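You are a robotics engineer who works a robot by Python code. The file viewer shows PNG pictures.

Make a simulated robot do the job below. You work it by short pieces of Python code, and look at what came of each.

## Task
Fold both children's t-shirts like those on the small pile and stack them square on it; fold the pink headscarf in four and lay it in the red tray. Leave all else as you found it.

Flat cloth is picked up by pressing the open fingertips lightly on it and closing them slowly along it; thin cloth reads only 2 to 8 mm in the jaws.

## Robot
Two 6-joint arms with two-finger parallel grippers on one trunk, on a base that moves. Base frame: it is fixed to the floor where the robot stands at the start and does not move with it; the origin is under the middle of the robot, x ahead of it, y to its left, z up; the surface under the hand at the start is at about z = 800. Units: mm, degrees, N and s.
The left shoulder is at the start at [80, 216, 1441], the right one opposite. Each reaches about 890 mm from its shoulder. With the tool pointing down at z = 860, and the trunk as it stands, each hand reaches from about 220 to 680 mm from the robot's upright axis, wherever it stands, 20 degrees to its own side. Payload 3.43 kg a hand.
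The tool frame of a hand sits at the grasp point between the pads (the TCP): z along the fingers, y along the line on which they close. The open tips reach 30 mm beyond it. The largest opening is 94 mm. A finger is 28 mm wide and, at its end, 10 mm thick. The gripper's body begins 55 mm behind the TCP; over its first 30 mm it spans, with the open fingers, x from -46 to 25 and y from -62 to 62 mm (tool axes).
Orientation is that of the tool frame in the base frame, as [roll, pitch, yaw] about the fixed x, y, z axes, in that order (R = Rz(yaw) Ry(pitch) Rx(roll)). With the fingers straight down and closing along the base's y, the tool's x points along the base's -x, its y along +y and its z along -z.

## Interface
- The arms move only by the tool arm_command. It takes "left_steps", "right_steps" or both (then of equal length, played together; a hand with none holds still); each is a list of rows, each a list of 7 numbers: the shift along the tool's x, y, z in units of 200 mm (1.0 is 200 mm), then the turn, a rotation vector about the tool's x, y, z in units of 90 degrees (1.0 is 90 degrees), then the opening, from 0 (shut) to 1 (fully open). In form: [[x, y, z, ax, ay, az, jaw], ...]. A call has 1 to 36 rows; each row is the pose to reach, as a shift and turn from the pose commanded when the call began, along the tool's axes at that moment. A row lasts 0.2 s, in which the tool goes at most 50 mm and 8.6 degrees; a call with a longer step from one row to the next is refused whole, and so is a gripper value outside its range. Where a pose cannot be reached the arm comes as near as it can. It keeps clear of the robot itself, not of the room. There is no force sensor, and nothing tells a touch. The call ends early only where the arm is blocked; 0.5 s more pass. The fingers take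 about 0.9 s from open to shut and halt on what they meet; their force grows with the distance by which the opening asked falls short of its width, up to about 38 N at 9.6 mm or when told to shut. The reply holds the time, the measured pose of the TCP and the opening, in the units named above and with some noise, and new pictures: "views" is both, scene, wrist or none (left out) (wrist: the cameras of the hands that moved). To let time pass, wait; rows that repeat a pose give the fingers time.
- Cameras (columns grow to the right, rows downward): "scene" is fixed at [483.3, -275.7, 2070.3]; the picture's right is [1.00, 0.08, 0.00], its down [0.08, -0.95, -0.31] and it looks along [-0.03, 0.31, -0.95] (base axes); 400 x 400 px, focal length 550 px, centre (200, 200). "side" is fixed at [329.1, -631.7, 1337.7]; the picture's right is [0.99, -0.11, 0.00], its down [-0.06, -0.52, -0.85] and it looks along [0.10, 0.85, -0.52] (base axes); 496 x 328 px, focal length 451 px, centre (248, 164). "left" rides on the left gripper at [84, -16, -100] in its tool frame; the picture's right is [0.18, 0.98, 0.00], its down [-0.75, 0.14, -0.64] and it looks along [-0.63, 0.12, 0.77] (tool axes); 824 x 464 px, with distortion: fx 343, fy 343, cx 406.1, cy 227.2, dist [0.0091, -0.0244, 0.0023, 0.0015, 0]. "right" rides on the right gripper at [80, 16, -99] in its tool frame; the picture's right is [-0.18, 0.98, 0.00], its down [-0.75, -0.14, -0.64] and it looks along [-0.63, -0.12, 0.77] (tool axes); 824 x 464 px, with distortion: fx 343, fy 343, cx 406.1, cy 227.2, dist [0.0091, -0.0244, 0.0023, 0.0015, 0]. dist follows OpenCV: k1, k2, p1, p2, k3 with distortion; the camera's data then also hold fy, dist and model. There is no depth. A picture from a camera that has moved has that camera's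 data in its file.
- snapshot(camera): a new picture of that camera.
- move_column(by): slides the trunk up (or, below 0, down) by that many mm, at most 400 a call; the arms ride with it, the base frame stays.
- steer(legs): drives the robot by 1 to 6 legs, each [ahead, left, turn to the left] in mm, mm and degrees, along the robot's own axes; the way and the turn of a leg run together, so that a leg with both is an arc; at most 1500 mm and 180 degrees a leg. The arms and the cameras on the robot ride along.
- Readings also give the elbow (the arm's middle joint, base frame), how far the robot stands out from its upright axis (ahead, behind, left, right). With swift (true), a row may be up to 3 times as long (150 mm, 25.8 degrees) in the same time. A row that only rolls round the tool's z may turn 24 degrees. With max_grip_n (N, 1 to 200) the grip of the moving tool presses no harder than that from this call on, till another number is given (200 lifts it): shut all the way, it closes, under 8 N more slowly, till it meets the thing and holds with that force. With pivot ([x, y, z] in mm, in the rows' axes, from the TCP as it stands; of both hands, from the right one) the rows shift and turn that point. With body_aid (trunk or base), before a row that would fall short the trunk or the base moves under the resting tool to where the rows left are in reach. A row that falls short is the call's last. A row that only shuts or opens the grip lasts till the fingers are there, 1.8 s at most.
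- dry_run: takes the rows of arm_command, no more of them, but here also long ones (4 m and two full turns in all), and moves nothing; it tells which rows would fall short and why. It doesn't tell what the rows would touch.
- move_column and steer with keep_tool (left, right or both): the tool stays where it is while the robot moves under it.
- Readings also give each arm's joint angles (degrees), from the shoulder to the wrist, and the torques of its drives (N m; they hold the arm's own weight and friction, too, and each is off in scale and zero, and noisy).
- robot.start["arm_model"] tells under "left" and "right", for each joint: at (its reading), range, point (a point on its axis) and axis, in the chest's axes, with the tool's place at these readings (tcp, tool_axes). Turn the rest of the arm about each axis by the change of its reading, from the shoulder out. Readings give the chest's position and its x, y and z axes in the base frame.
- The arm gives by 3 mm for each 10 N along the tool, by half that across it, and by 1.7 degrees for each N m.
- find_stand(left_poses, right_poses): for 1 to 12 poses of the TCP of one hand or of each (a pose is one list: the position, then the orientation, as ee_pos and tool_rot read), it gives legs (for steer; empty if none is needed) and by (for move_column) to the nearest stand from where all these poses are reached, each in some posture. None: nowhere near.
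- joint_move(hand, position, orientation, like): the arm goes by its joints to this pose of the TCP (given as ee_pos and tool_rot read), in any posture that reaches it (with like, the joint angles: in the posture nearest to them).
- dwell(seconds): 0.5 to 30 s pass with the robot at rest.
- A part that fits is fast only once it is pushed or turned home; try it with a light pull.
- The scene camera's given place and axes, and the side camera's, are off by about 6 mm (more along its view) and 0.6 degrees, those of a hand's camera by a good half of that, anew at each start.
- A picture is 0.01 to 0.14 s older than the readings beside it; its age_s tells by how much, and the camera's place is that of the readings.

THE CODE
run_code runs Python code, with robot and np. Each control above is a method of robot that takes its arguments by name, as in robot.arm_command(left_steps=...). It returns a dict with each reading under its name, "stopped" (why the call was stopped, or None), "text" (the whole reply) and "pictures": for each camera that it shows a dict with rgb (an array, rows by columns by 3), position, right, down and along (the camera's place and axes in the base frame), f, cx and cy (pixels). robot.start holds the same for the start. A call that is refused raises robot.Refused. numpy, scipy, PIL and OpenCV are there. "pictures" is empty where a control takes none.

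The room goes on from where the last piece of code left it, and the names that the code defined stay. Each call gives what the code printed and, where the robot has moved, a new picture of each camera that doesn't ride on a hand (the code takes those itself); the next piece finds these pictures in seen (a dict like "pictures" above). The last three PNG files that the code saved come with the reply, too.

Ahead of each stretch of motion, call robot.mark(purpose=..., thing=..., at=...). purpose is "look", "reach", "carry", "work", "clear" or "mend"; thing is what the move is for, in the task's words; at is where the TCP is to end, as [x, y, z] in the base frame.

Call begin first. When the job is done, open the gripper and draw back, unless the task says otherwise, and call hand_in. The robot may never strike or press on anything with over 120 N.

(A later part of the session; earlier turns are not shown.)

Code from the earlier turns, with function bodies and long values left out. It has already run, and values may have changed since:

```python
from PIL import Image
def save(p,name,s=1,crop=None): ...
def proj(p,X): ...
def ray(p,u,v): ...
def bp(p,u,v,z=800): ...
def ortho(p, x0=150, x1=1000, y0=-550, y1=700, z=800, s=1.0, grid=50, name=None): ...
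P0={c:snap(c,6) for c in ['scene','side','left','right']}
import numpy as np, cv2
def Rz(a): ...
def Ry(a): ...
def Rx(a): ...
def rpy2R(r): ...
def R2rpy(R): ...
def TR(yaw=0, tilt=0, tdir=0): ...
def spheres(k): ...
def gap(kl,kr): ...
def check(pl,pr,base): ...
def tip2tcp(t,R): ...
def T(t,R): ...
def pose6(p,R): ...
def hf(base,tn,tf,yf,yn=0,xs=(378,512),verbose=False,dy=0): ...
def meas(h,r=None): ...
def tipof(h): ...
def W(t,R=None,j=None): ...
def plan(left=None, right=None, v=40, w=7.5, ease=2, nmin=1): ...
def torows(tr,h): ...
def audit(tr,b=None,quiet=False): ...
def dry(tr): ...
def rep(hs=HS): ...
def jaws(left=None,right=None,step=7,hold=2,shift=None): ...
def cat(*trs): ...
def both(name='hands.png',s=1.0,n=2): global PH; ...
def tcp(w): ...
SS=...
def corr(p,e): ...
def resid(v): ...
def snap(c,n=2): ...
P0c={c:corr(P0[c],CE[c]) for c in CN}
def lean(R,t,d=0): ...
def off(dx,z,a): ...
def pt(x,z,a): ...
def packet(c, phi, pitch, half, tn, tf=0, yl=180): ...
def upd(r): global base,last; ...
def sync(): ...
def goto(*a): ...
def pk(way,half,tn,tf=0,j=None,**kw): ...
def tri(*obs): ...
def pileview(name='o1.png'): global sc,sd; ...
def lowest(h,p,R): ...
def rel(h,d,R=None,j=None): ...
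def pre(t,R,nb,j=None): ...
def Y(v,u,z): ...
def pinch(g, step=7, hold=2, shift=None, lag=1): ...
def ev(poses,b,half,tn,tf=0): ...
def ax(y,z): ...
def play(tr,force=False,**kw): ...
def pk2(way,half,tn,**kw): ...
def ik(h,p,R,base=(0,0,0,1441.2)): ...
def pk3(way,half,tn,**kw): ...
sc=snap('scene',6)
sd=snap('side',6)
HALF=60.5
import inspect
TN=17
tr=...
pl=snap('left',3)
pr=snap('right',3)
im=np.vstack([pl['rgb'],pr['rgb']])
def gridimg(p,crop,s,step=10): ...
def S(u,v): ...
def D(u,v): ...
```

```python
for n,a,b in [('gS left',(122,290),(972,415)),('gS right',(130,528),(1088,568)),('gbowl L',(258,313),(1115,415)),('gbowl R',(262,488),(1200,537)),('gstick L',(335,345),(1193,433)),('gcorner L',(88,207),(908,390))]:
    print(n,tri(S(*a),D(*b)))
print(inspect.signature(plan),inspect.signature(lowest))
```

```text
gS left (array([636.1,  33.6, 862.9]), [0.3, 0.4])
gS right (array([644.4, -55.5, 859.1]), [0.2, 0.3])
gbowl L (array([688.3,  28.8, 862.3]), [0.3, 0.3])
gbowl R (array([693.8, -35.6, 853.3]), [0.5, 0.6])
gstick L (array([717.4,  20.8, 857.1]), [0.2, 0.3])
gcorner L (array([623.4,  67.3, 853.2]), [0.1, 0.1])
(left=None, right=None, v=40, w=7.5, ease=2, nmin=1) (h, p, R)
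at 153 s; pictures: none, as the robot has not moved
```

```python
robot.mark(purpose='work',thing='yellow t-shirt',at=[637,-5,900])
tr=pk([([655,-5,935],94,55),([684,-5,912],94,55)],50,17,j=4,v=30)
audit(tr);play(tr)
tr=pk([([679,-5,897],94,55),([662,-5,883],94,55)],50,17,j=4,v=10)
audit(tr);play(tr)
pileview('o3.png')
robot.mark(purpose='clear',thing='yellow t-shirt',at=[590,0,970])
tr=pk([([655,-5,905],94,55),([610,10,955],94,50)],56,17,j=4,v=30)
audit(tr);play(tr)
pileview('o1.png')
pl=snap('left',3);pr=snap('right',3)
im=np.vstack([pl['rgb'],pr['rgb']]);save(im,'o2.png',1.3)
```

```text
rows 7 margins L,R,gap [14. 31. 30.] at [0 6 4]
left tip [681.3  45.4 911.9] err [ 0.8  0.4 -0.1] rot 0.2 open 4.2 tq [-0.31, 14.96, -0.56, 7.29, -0.72, 0.26, -0.1]
right tip [683.5 -55.  913.5] err [-0.5  0.  -0.8] rot 0.4 open 3.9 tq [0.23, 10.29, 0.24, 6.5, 0.38, 0.58, -0.11]
t 155.2 base (59.6, 223.8, -18.2, 1441.0)
rows 6 margins L,R,gap [23. 26. 30.] at [5 5 0]
left tip [659.3  45.  882.7] err [ 0.8  0.  -0.3] rot 0.2 open 4.2 tq [-0.06, 14.46, -0.64, 6.81, -0.63, 0.2, -0.13]
right tip [661.7 -55.  884.3] err [-0.3  0.  -1. ] rot 0.4 open 3.9 tq [0.15, 9.72, 0.09, 6.3, 0.4, 0.43, -0.12]
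t 156.8 base (59.7, 223.7, -18.2, 1441.0)
rows 6 margins L,R,gap [20. 27. 35.] at [5 0 0]
left tip [606.   66.  954.3] err [-0.1  0.3 -0.7] rot 0.4 open 4.2 tq [-0.19, 12.9, -0.57, 6.98, -0.85, 0.48, -0.02]
right tip [610.5 -45.7 956.5] err [-0.3  0.5 -1.1] rot 0.2 open 3.9 tq [-0.01, 8.05, -0.01, 7.0, 0.38, 0.71, -0.03]
t 158.6 base (59.5, 223.9, -18.2, 1441.0)
at 159 s; pictures: scene, side, o3.png, o1.png, o2.png
```

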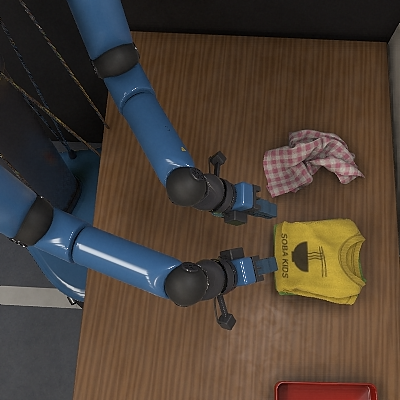

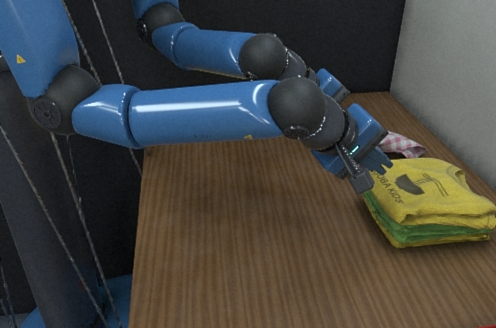

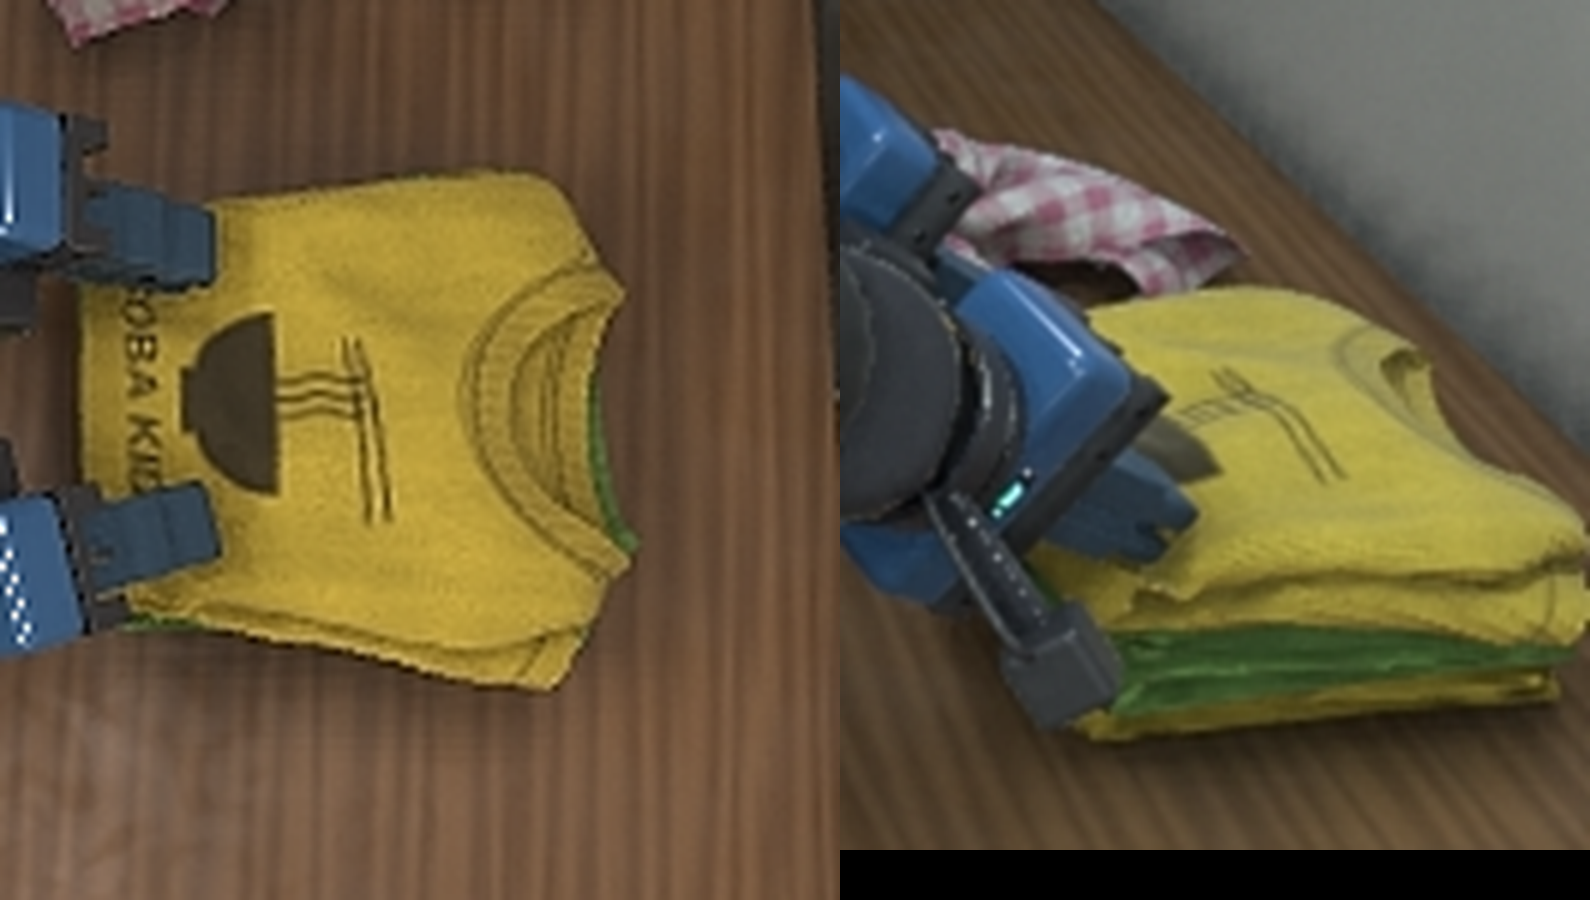

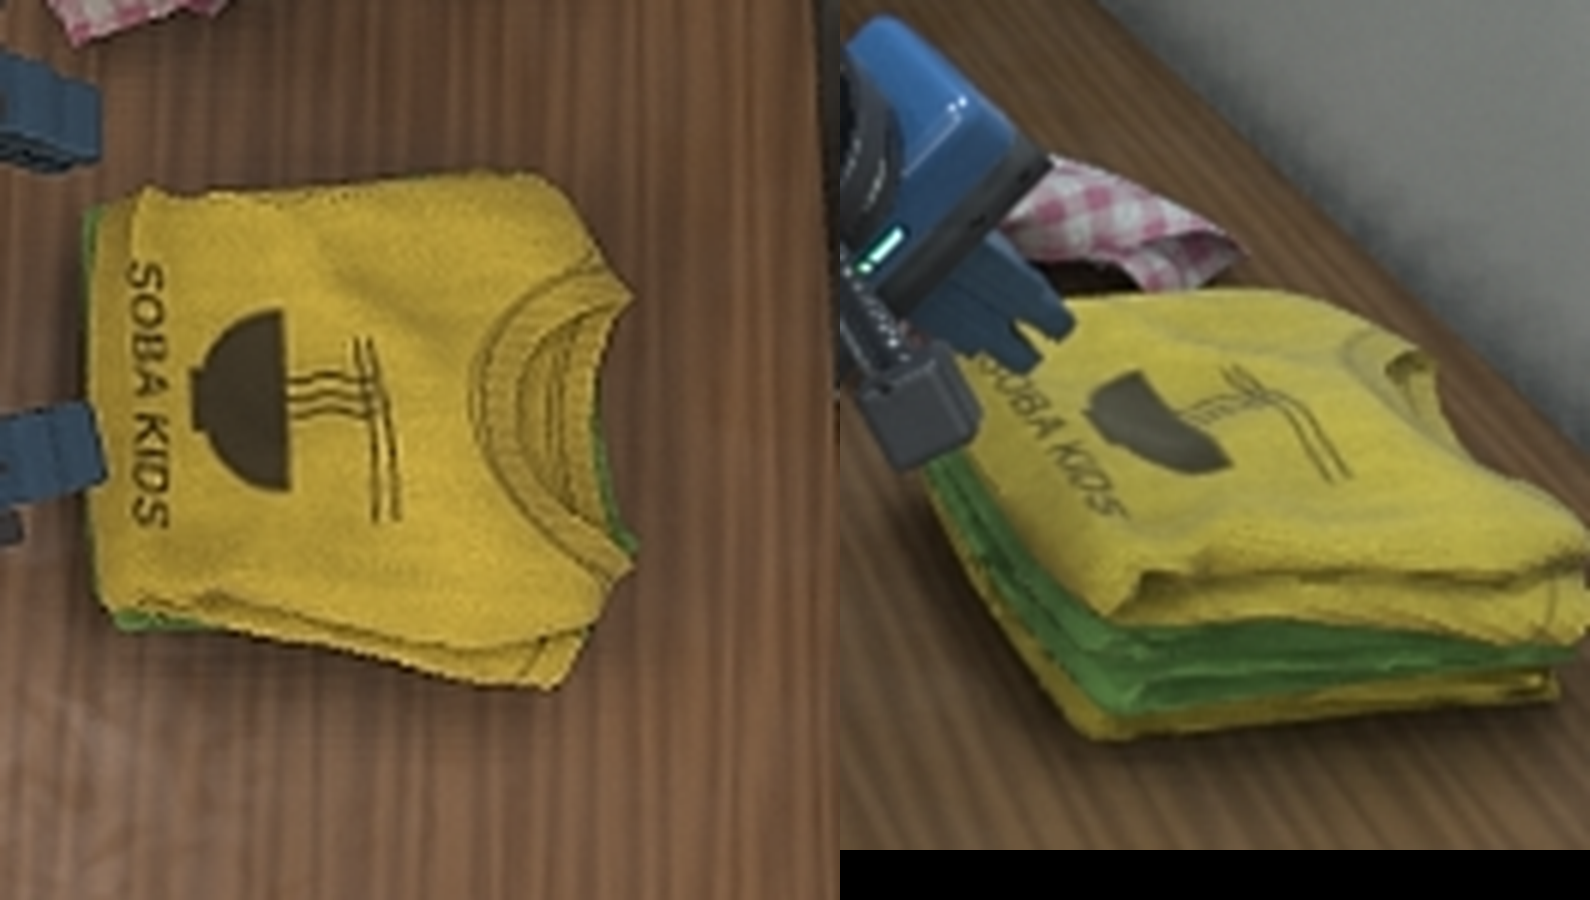

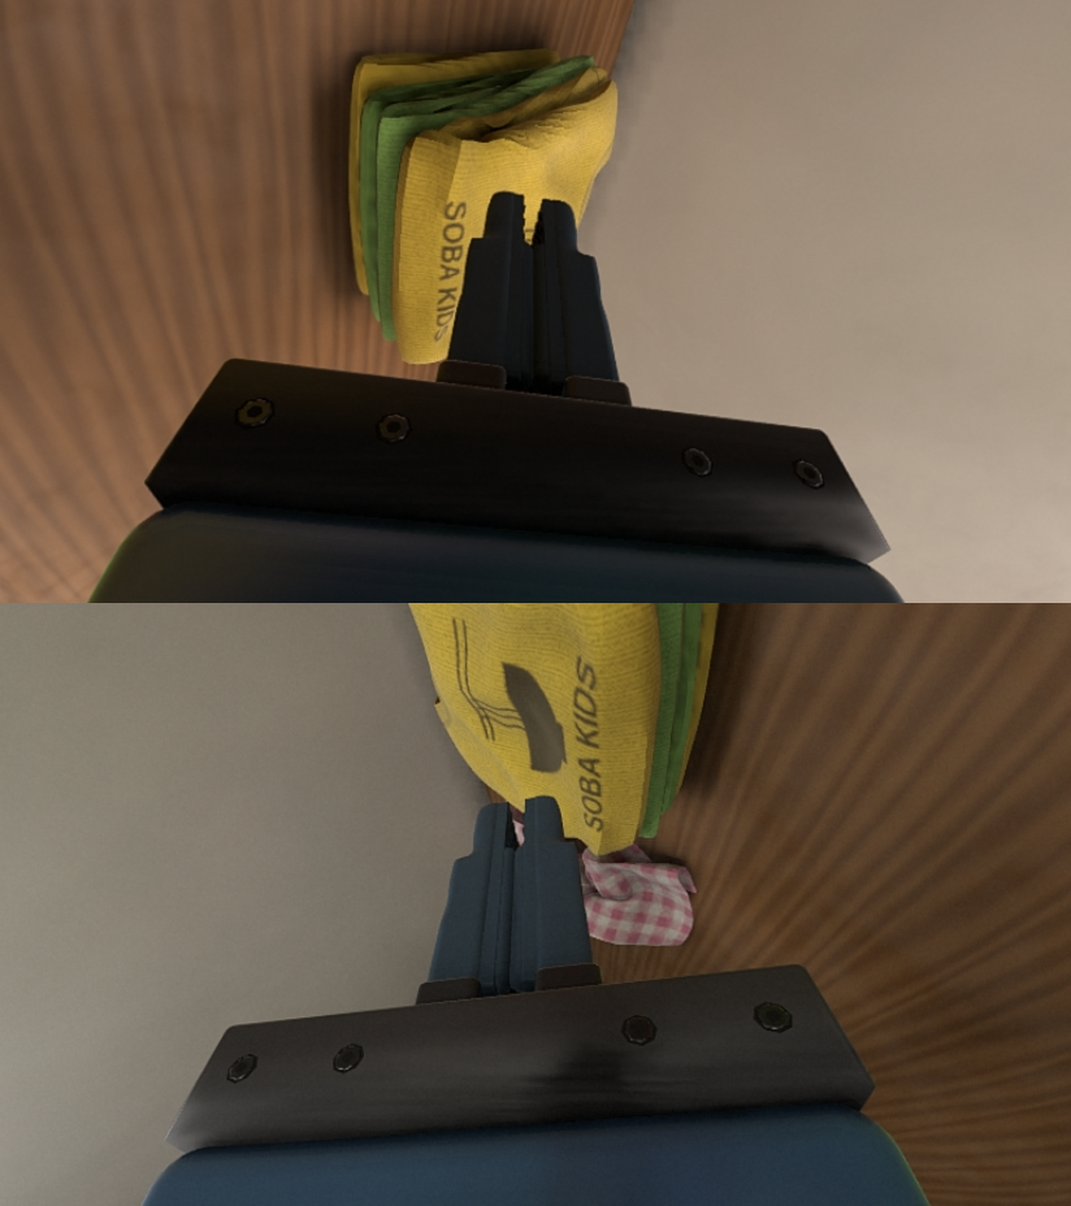

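```python
sc=snap('scene',16);sd=snap('side',16)
Image.fromarray(gridimg(sc,(255,120,375,205),12,10)).save('o1.png')
Image.fromarray(gridimg(SS if isinstance(SS,dict) and 'rgb' in SS else sd,(310,115,435,190),12,10)).save('o2.png')
_=ortho(sc,570,880,110,370,z=815,s=4,grid=20,name='o3.png')
print(type(P0),list(P0.keys()),type(P0c),list(P0c.keys()))
```

```text
<class 'dict'> ['scene', 'side', 'left', 'right'] <class 'dict'> ['scene', 'side', 'left', 'right']
at 159 s; pictures: o1.png, o2.png, o3.png
```

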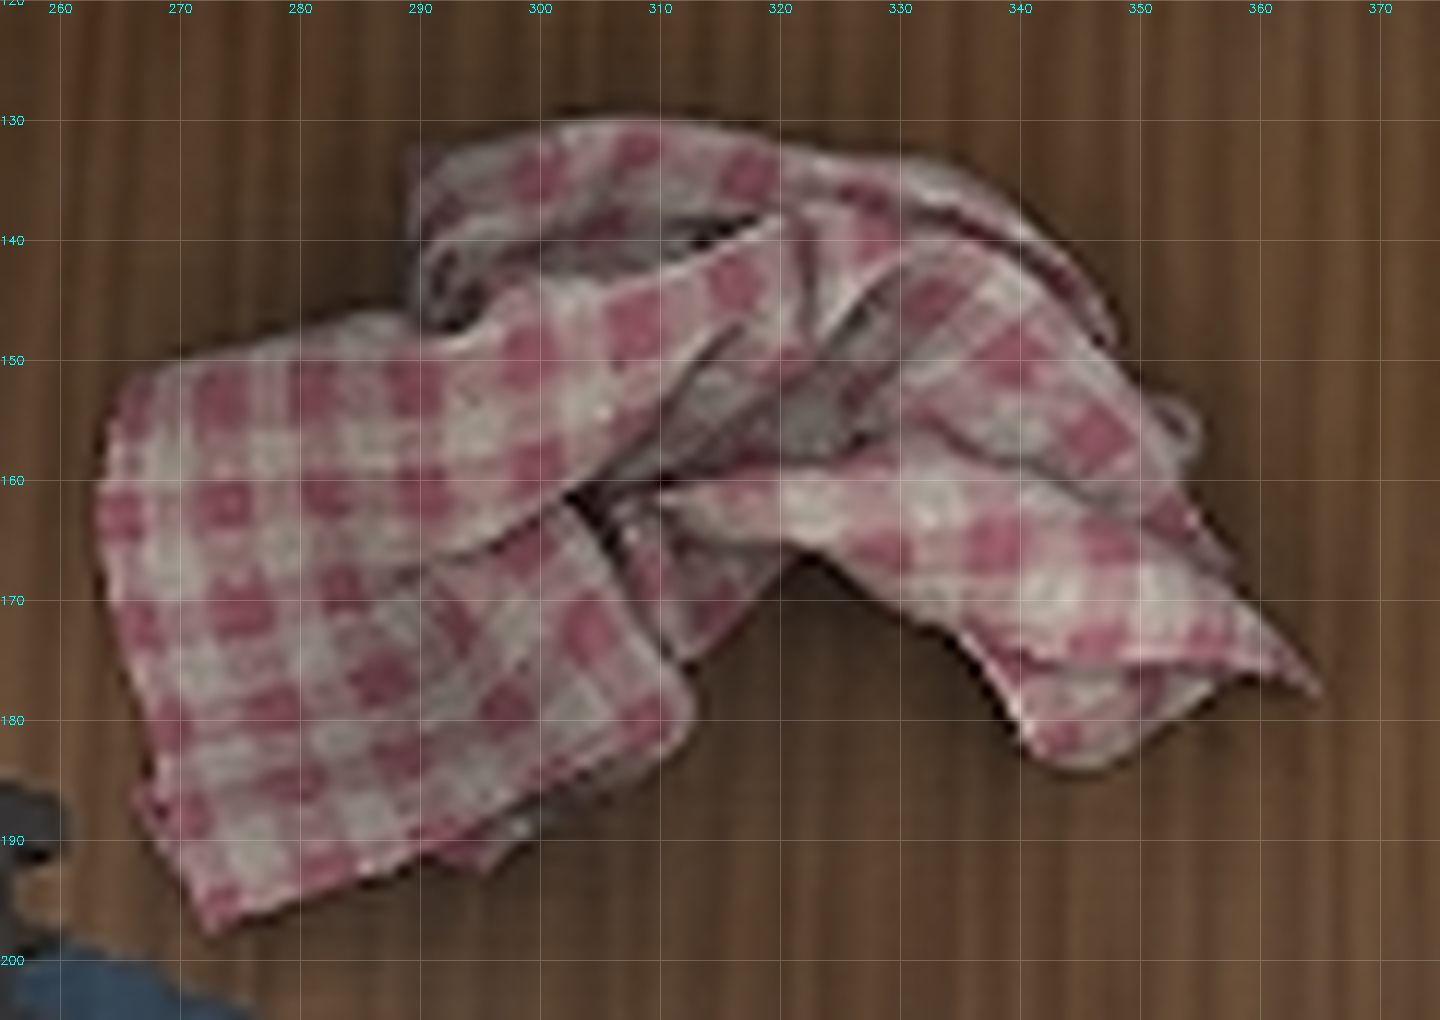

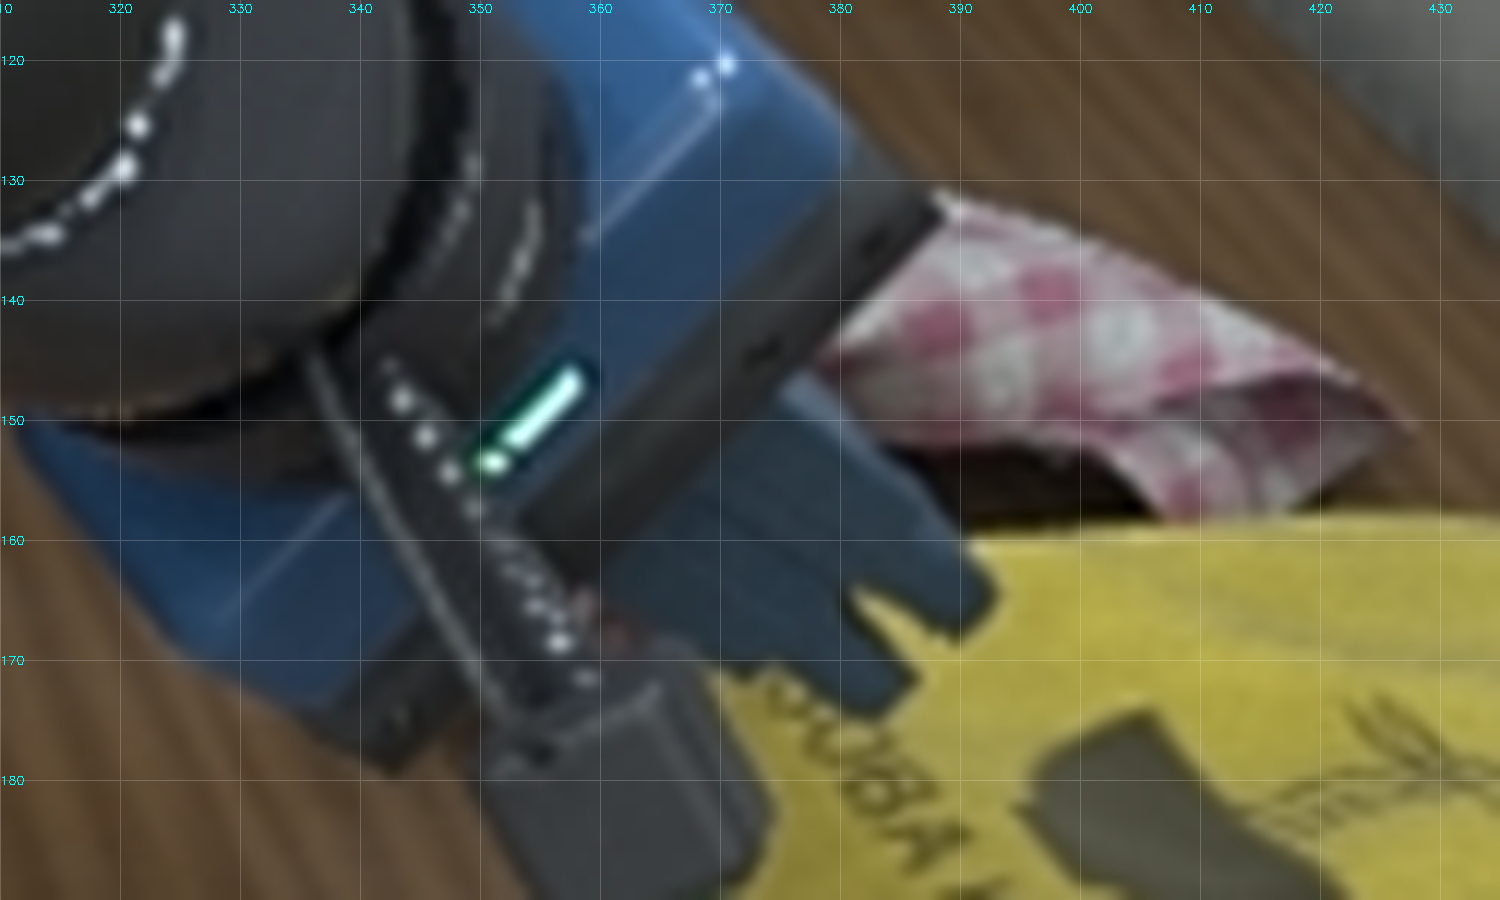

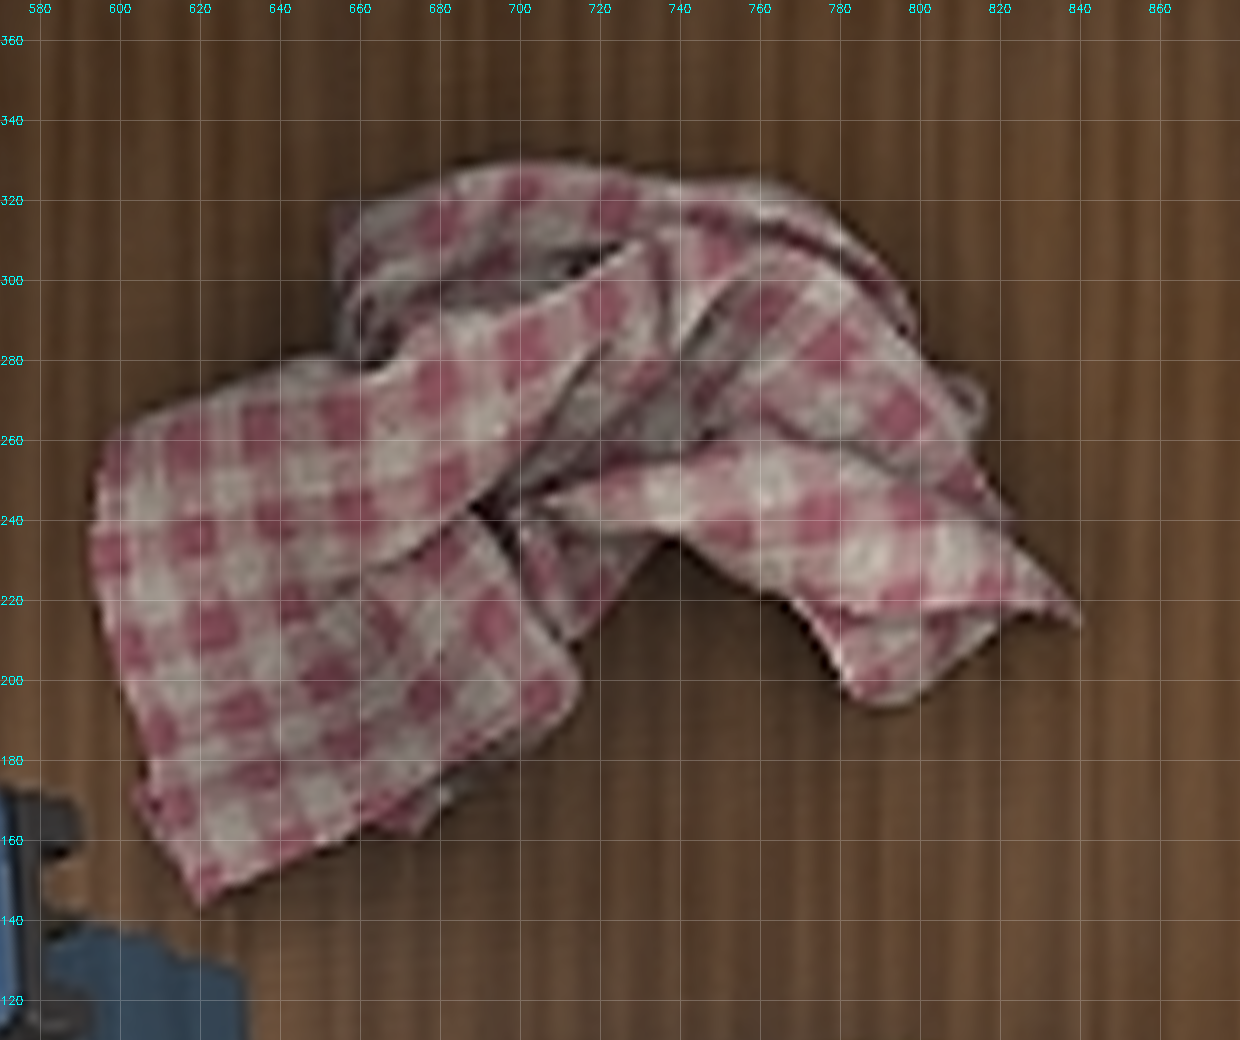

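```python
robot.mark(purpose='reach',thing='pink headscarf',at=[680,300,990])
RL=lean(TR(-88,0,0),15,0);RR_=lean(TR(92,0,0),22,0)
tr=plan(left=[W([690,305,965],RL,50)],right=[W([640,120,965],RR_,50)])
audit(tr);play(tr)
pl=snap('left',6);pr=snap('right',6);sc=snap('scene',6);sd=snap('side',12)
save(pl,'o1.png',2);save(pr,'o2.png',2)
Image.fromarray(gridimg(sd,(310,115,435,190),12,10)).save('o3.png')
```

```text
rows 9 margins L,R,gap [17. 26. 44.] at [8 8 0]
left tip [689.3 305.9 964.6] err [-0.8  0.9 -0.5] rot 0.2 open 49.5 tq [-0.49, 13.33, -0.59, 6.95, -0.16, 0.4, -0.03]
right tip [640.1 120.4 964.5] err [ 0.2  0.5 -0.4] rot 0.3 open 49.8 tq [0.03, 11.82, -0.05, 5.72, -0.12, 0.37, -0.13]
t 160.9 base (59.5, 224.0, -18.2, 1441.0)
at 161 s; pictures: scene, side, o1.png, o2.png, o3.png
```

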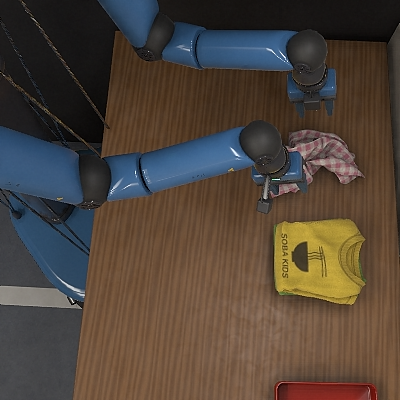

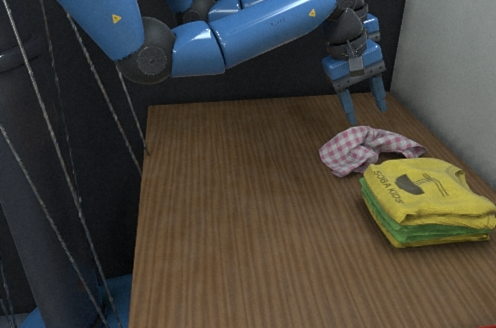

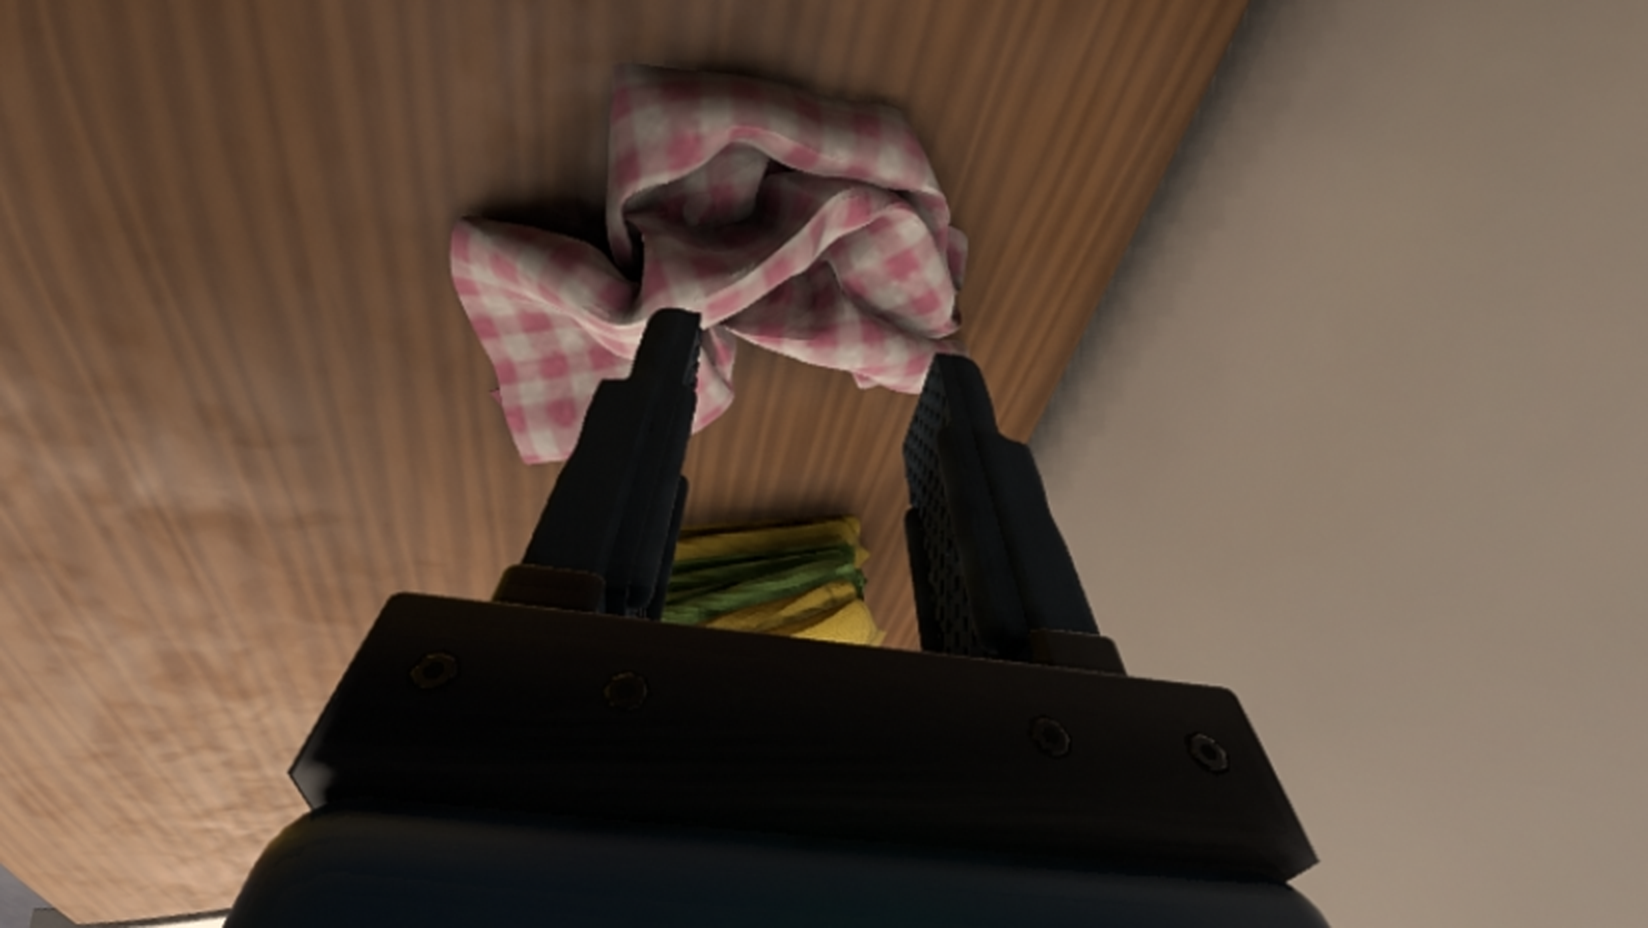

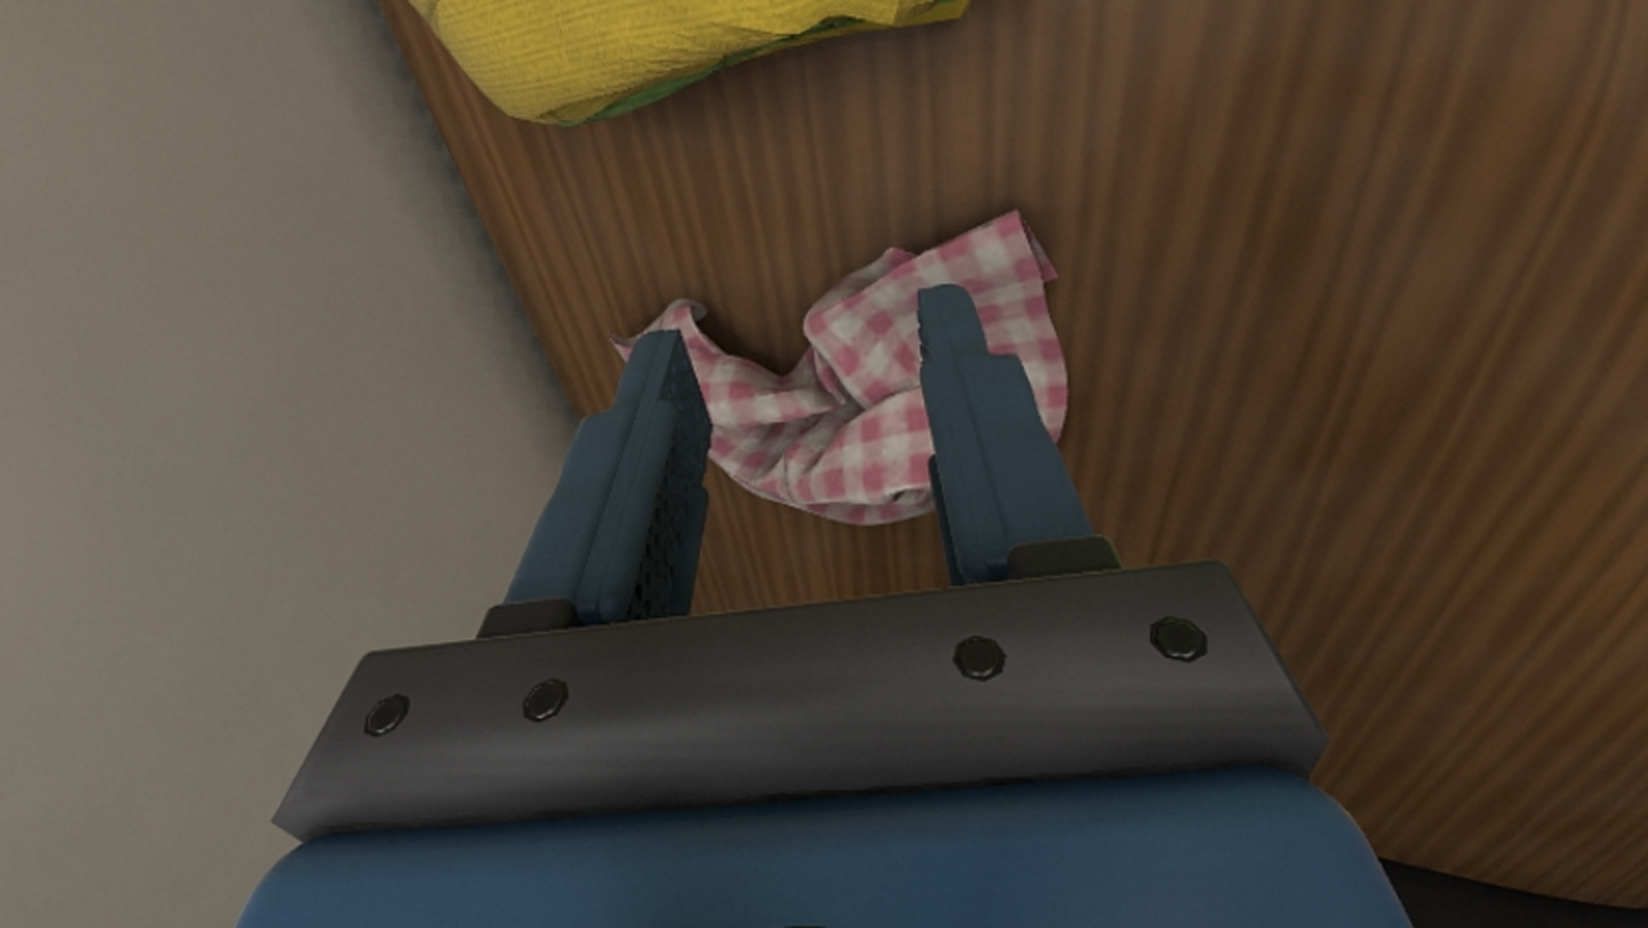

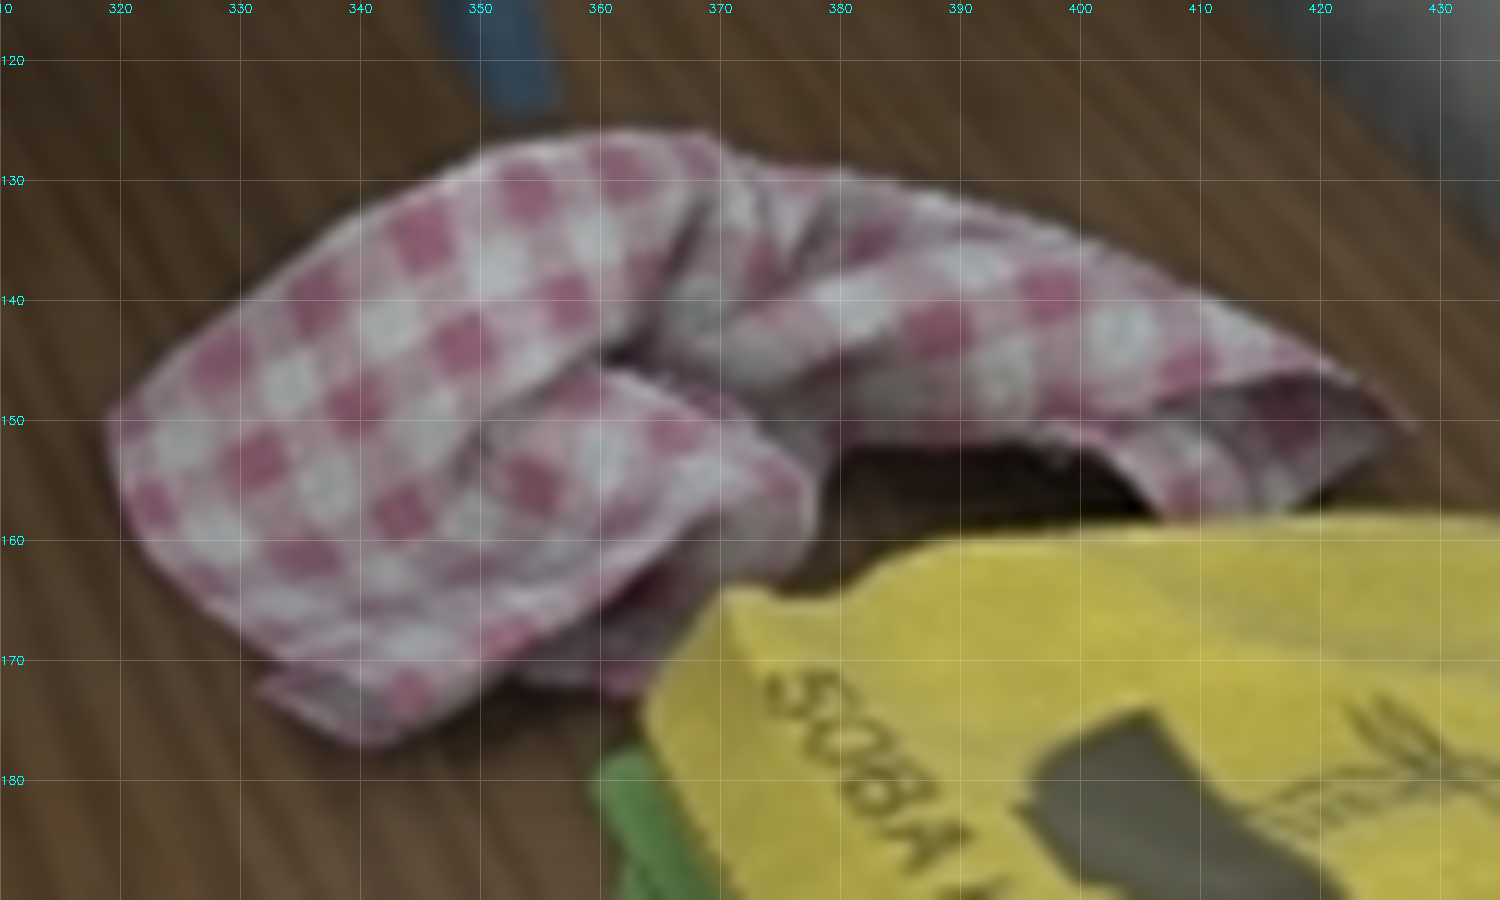

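```python
def enh(p,g=0.75):
    q=dict(p);a=np.asarray(p['rgb']).astype(float)/255; a=(a/np.percentile(a,99.5)).clip(0,1)**g; q['rgb']=(a*255).astype(np.uint8);return q
pl=snap('left',14);pr=snap('right',14)
SC1=dict(l=pl,r=pr,sc=sc,sd=sd)
Image.fromarray(gridimg(enh(pl),(210,20,500,245),5.2,20)).save('o1.png')
Image.fromarray(gridimg(enh(pr),(290,90,545,275),6,20)).save('o2.png')
```

```text
at 161 s; pictures: o1.png, o2.png
```

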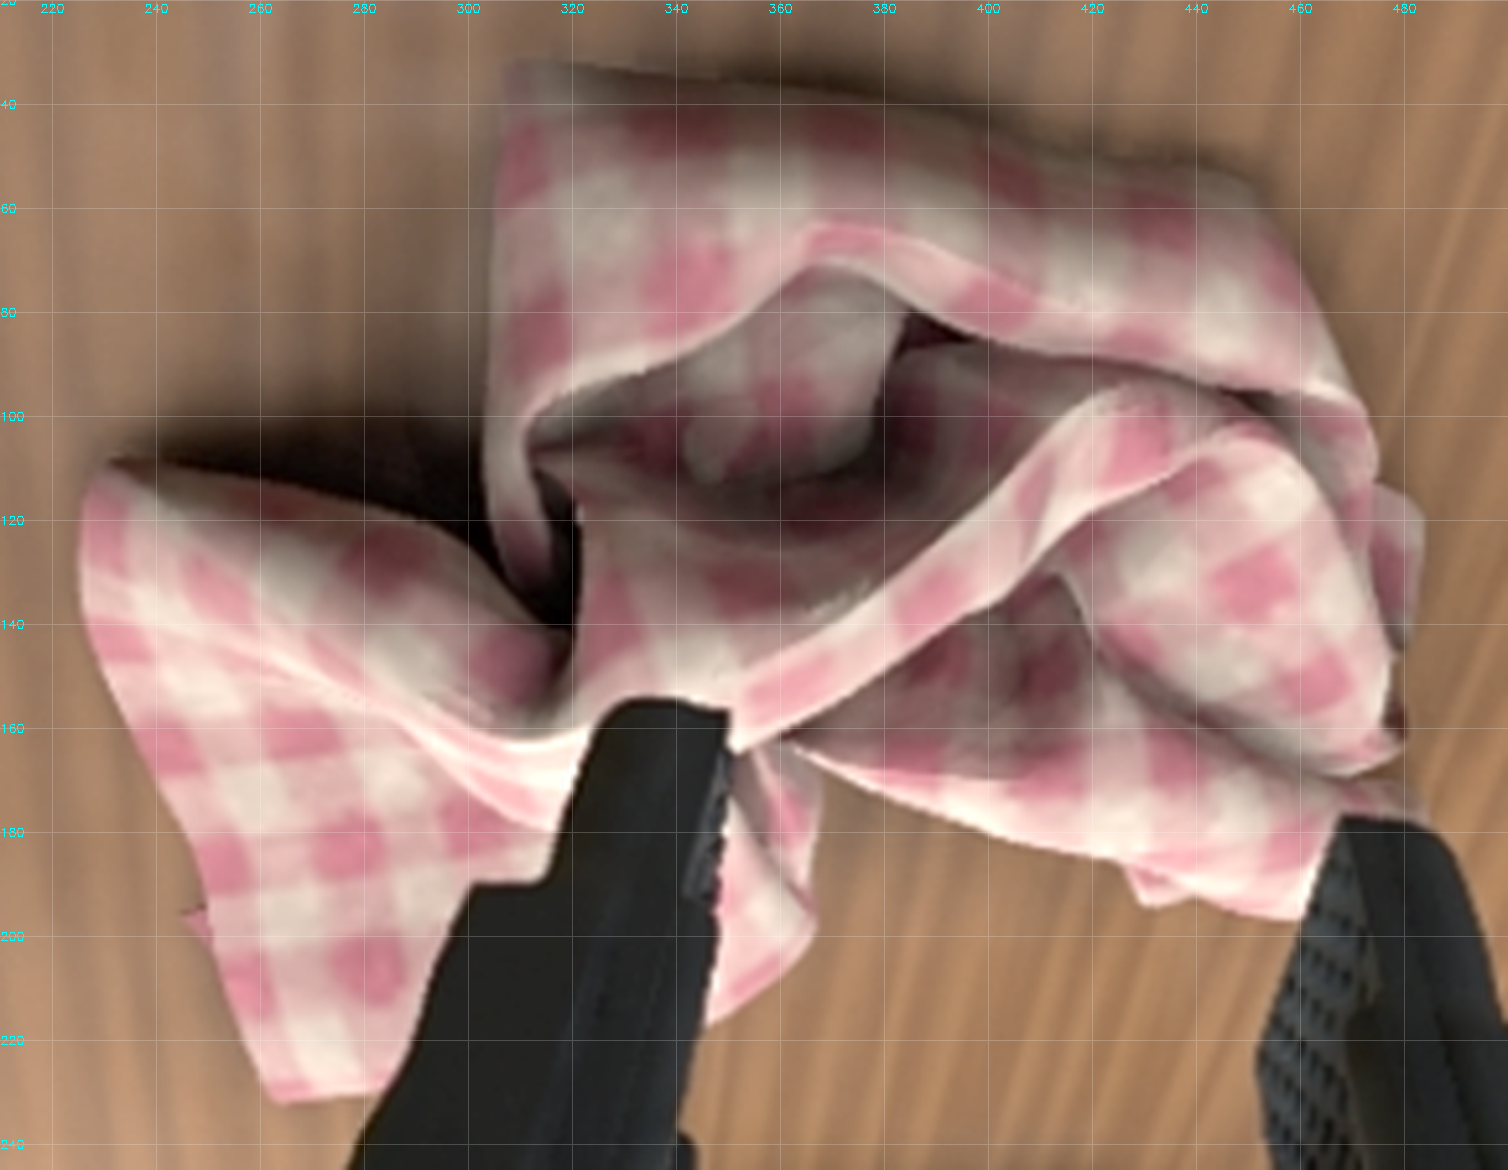

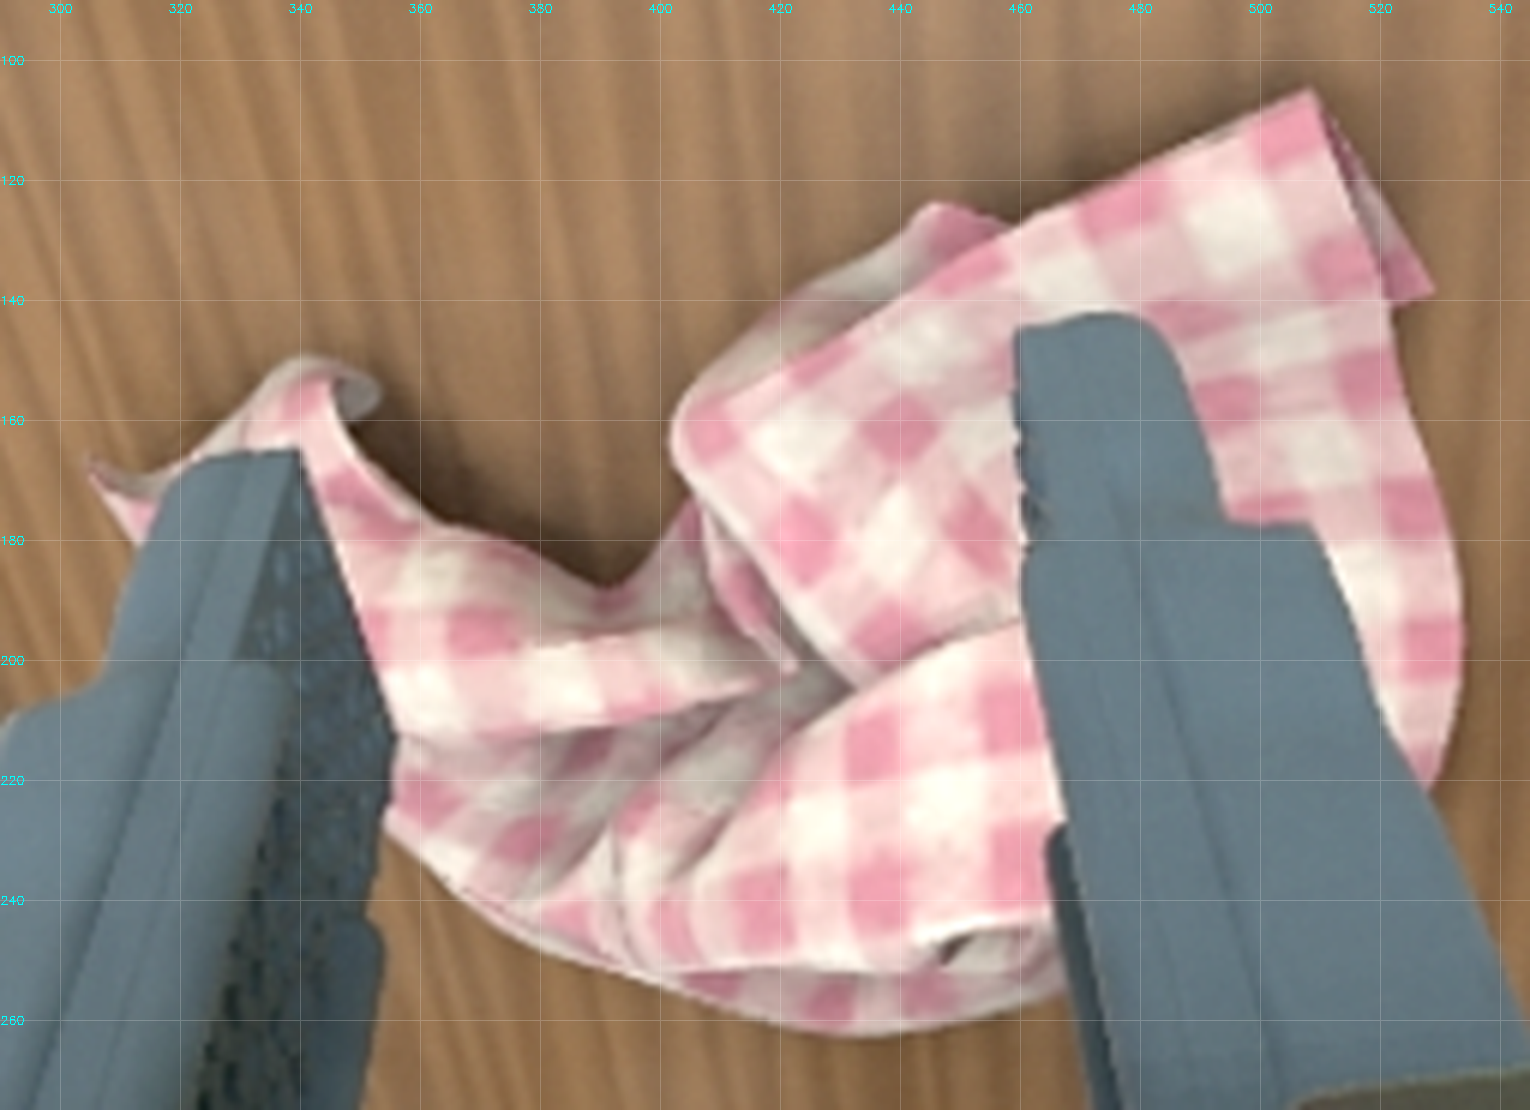

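```python
s0=snap('scene',1)
scA=P0c['scene']
sdA=P0c['side']
pts={'A':[(pl,245,196.5),(pr,529,138.5),(sd,331.5,172.3),(scA,266.3,186)],
'Afold':[(pl,263,231.5),(pr,508.5,105),(scA,272.5,197.7)],
'B':[(pr,305,167),(sd,428,151),(scA,365,178)],
'wave':[(pr,342,150),(scA,345,184)],
'wave_end':[(pr,353.5,156),(pl,431,194)],
'E1top':[(pl,227,112),(pr,528,221),(sd,319,149.5)],
'knee':[(pl,366,198),(pr,402,163),(scA,312.5,180)],
'bump':[(pr,446,124),(scA,295.5,192.3)],
'far corner':[(pl,308,33),(scA,289,132.5)],
'nub':[(pl,483,120),(scA,354,154)]}
for n,o in pts.items(): print(n,tri(*o))
Image.fromarray(gridimg(sdA,(310,115,435,190),12,10)).save('o3.png')
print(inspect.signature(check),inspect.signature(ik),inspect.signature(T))
```

```text
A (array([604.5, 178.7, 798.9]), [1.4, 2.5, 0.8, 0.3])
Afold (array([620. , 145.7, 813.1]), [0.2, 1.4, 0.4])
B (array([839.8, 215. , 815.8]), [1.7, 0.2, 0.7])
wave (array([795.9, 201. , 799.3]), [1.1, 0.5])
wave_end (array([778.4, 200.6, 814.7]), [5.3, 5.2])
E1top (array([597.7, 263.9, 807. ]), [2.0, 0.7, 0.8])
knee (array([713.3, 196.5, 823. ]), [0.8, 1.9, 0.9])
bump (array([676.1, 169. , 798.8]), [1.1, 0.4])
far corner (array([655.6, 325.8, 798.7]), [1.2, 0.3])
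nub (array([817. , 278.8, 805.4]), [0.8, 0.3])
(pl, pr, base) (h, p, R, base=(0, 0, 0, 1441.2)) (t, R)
at 161 s; pictures: o3.png
```

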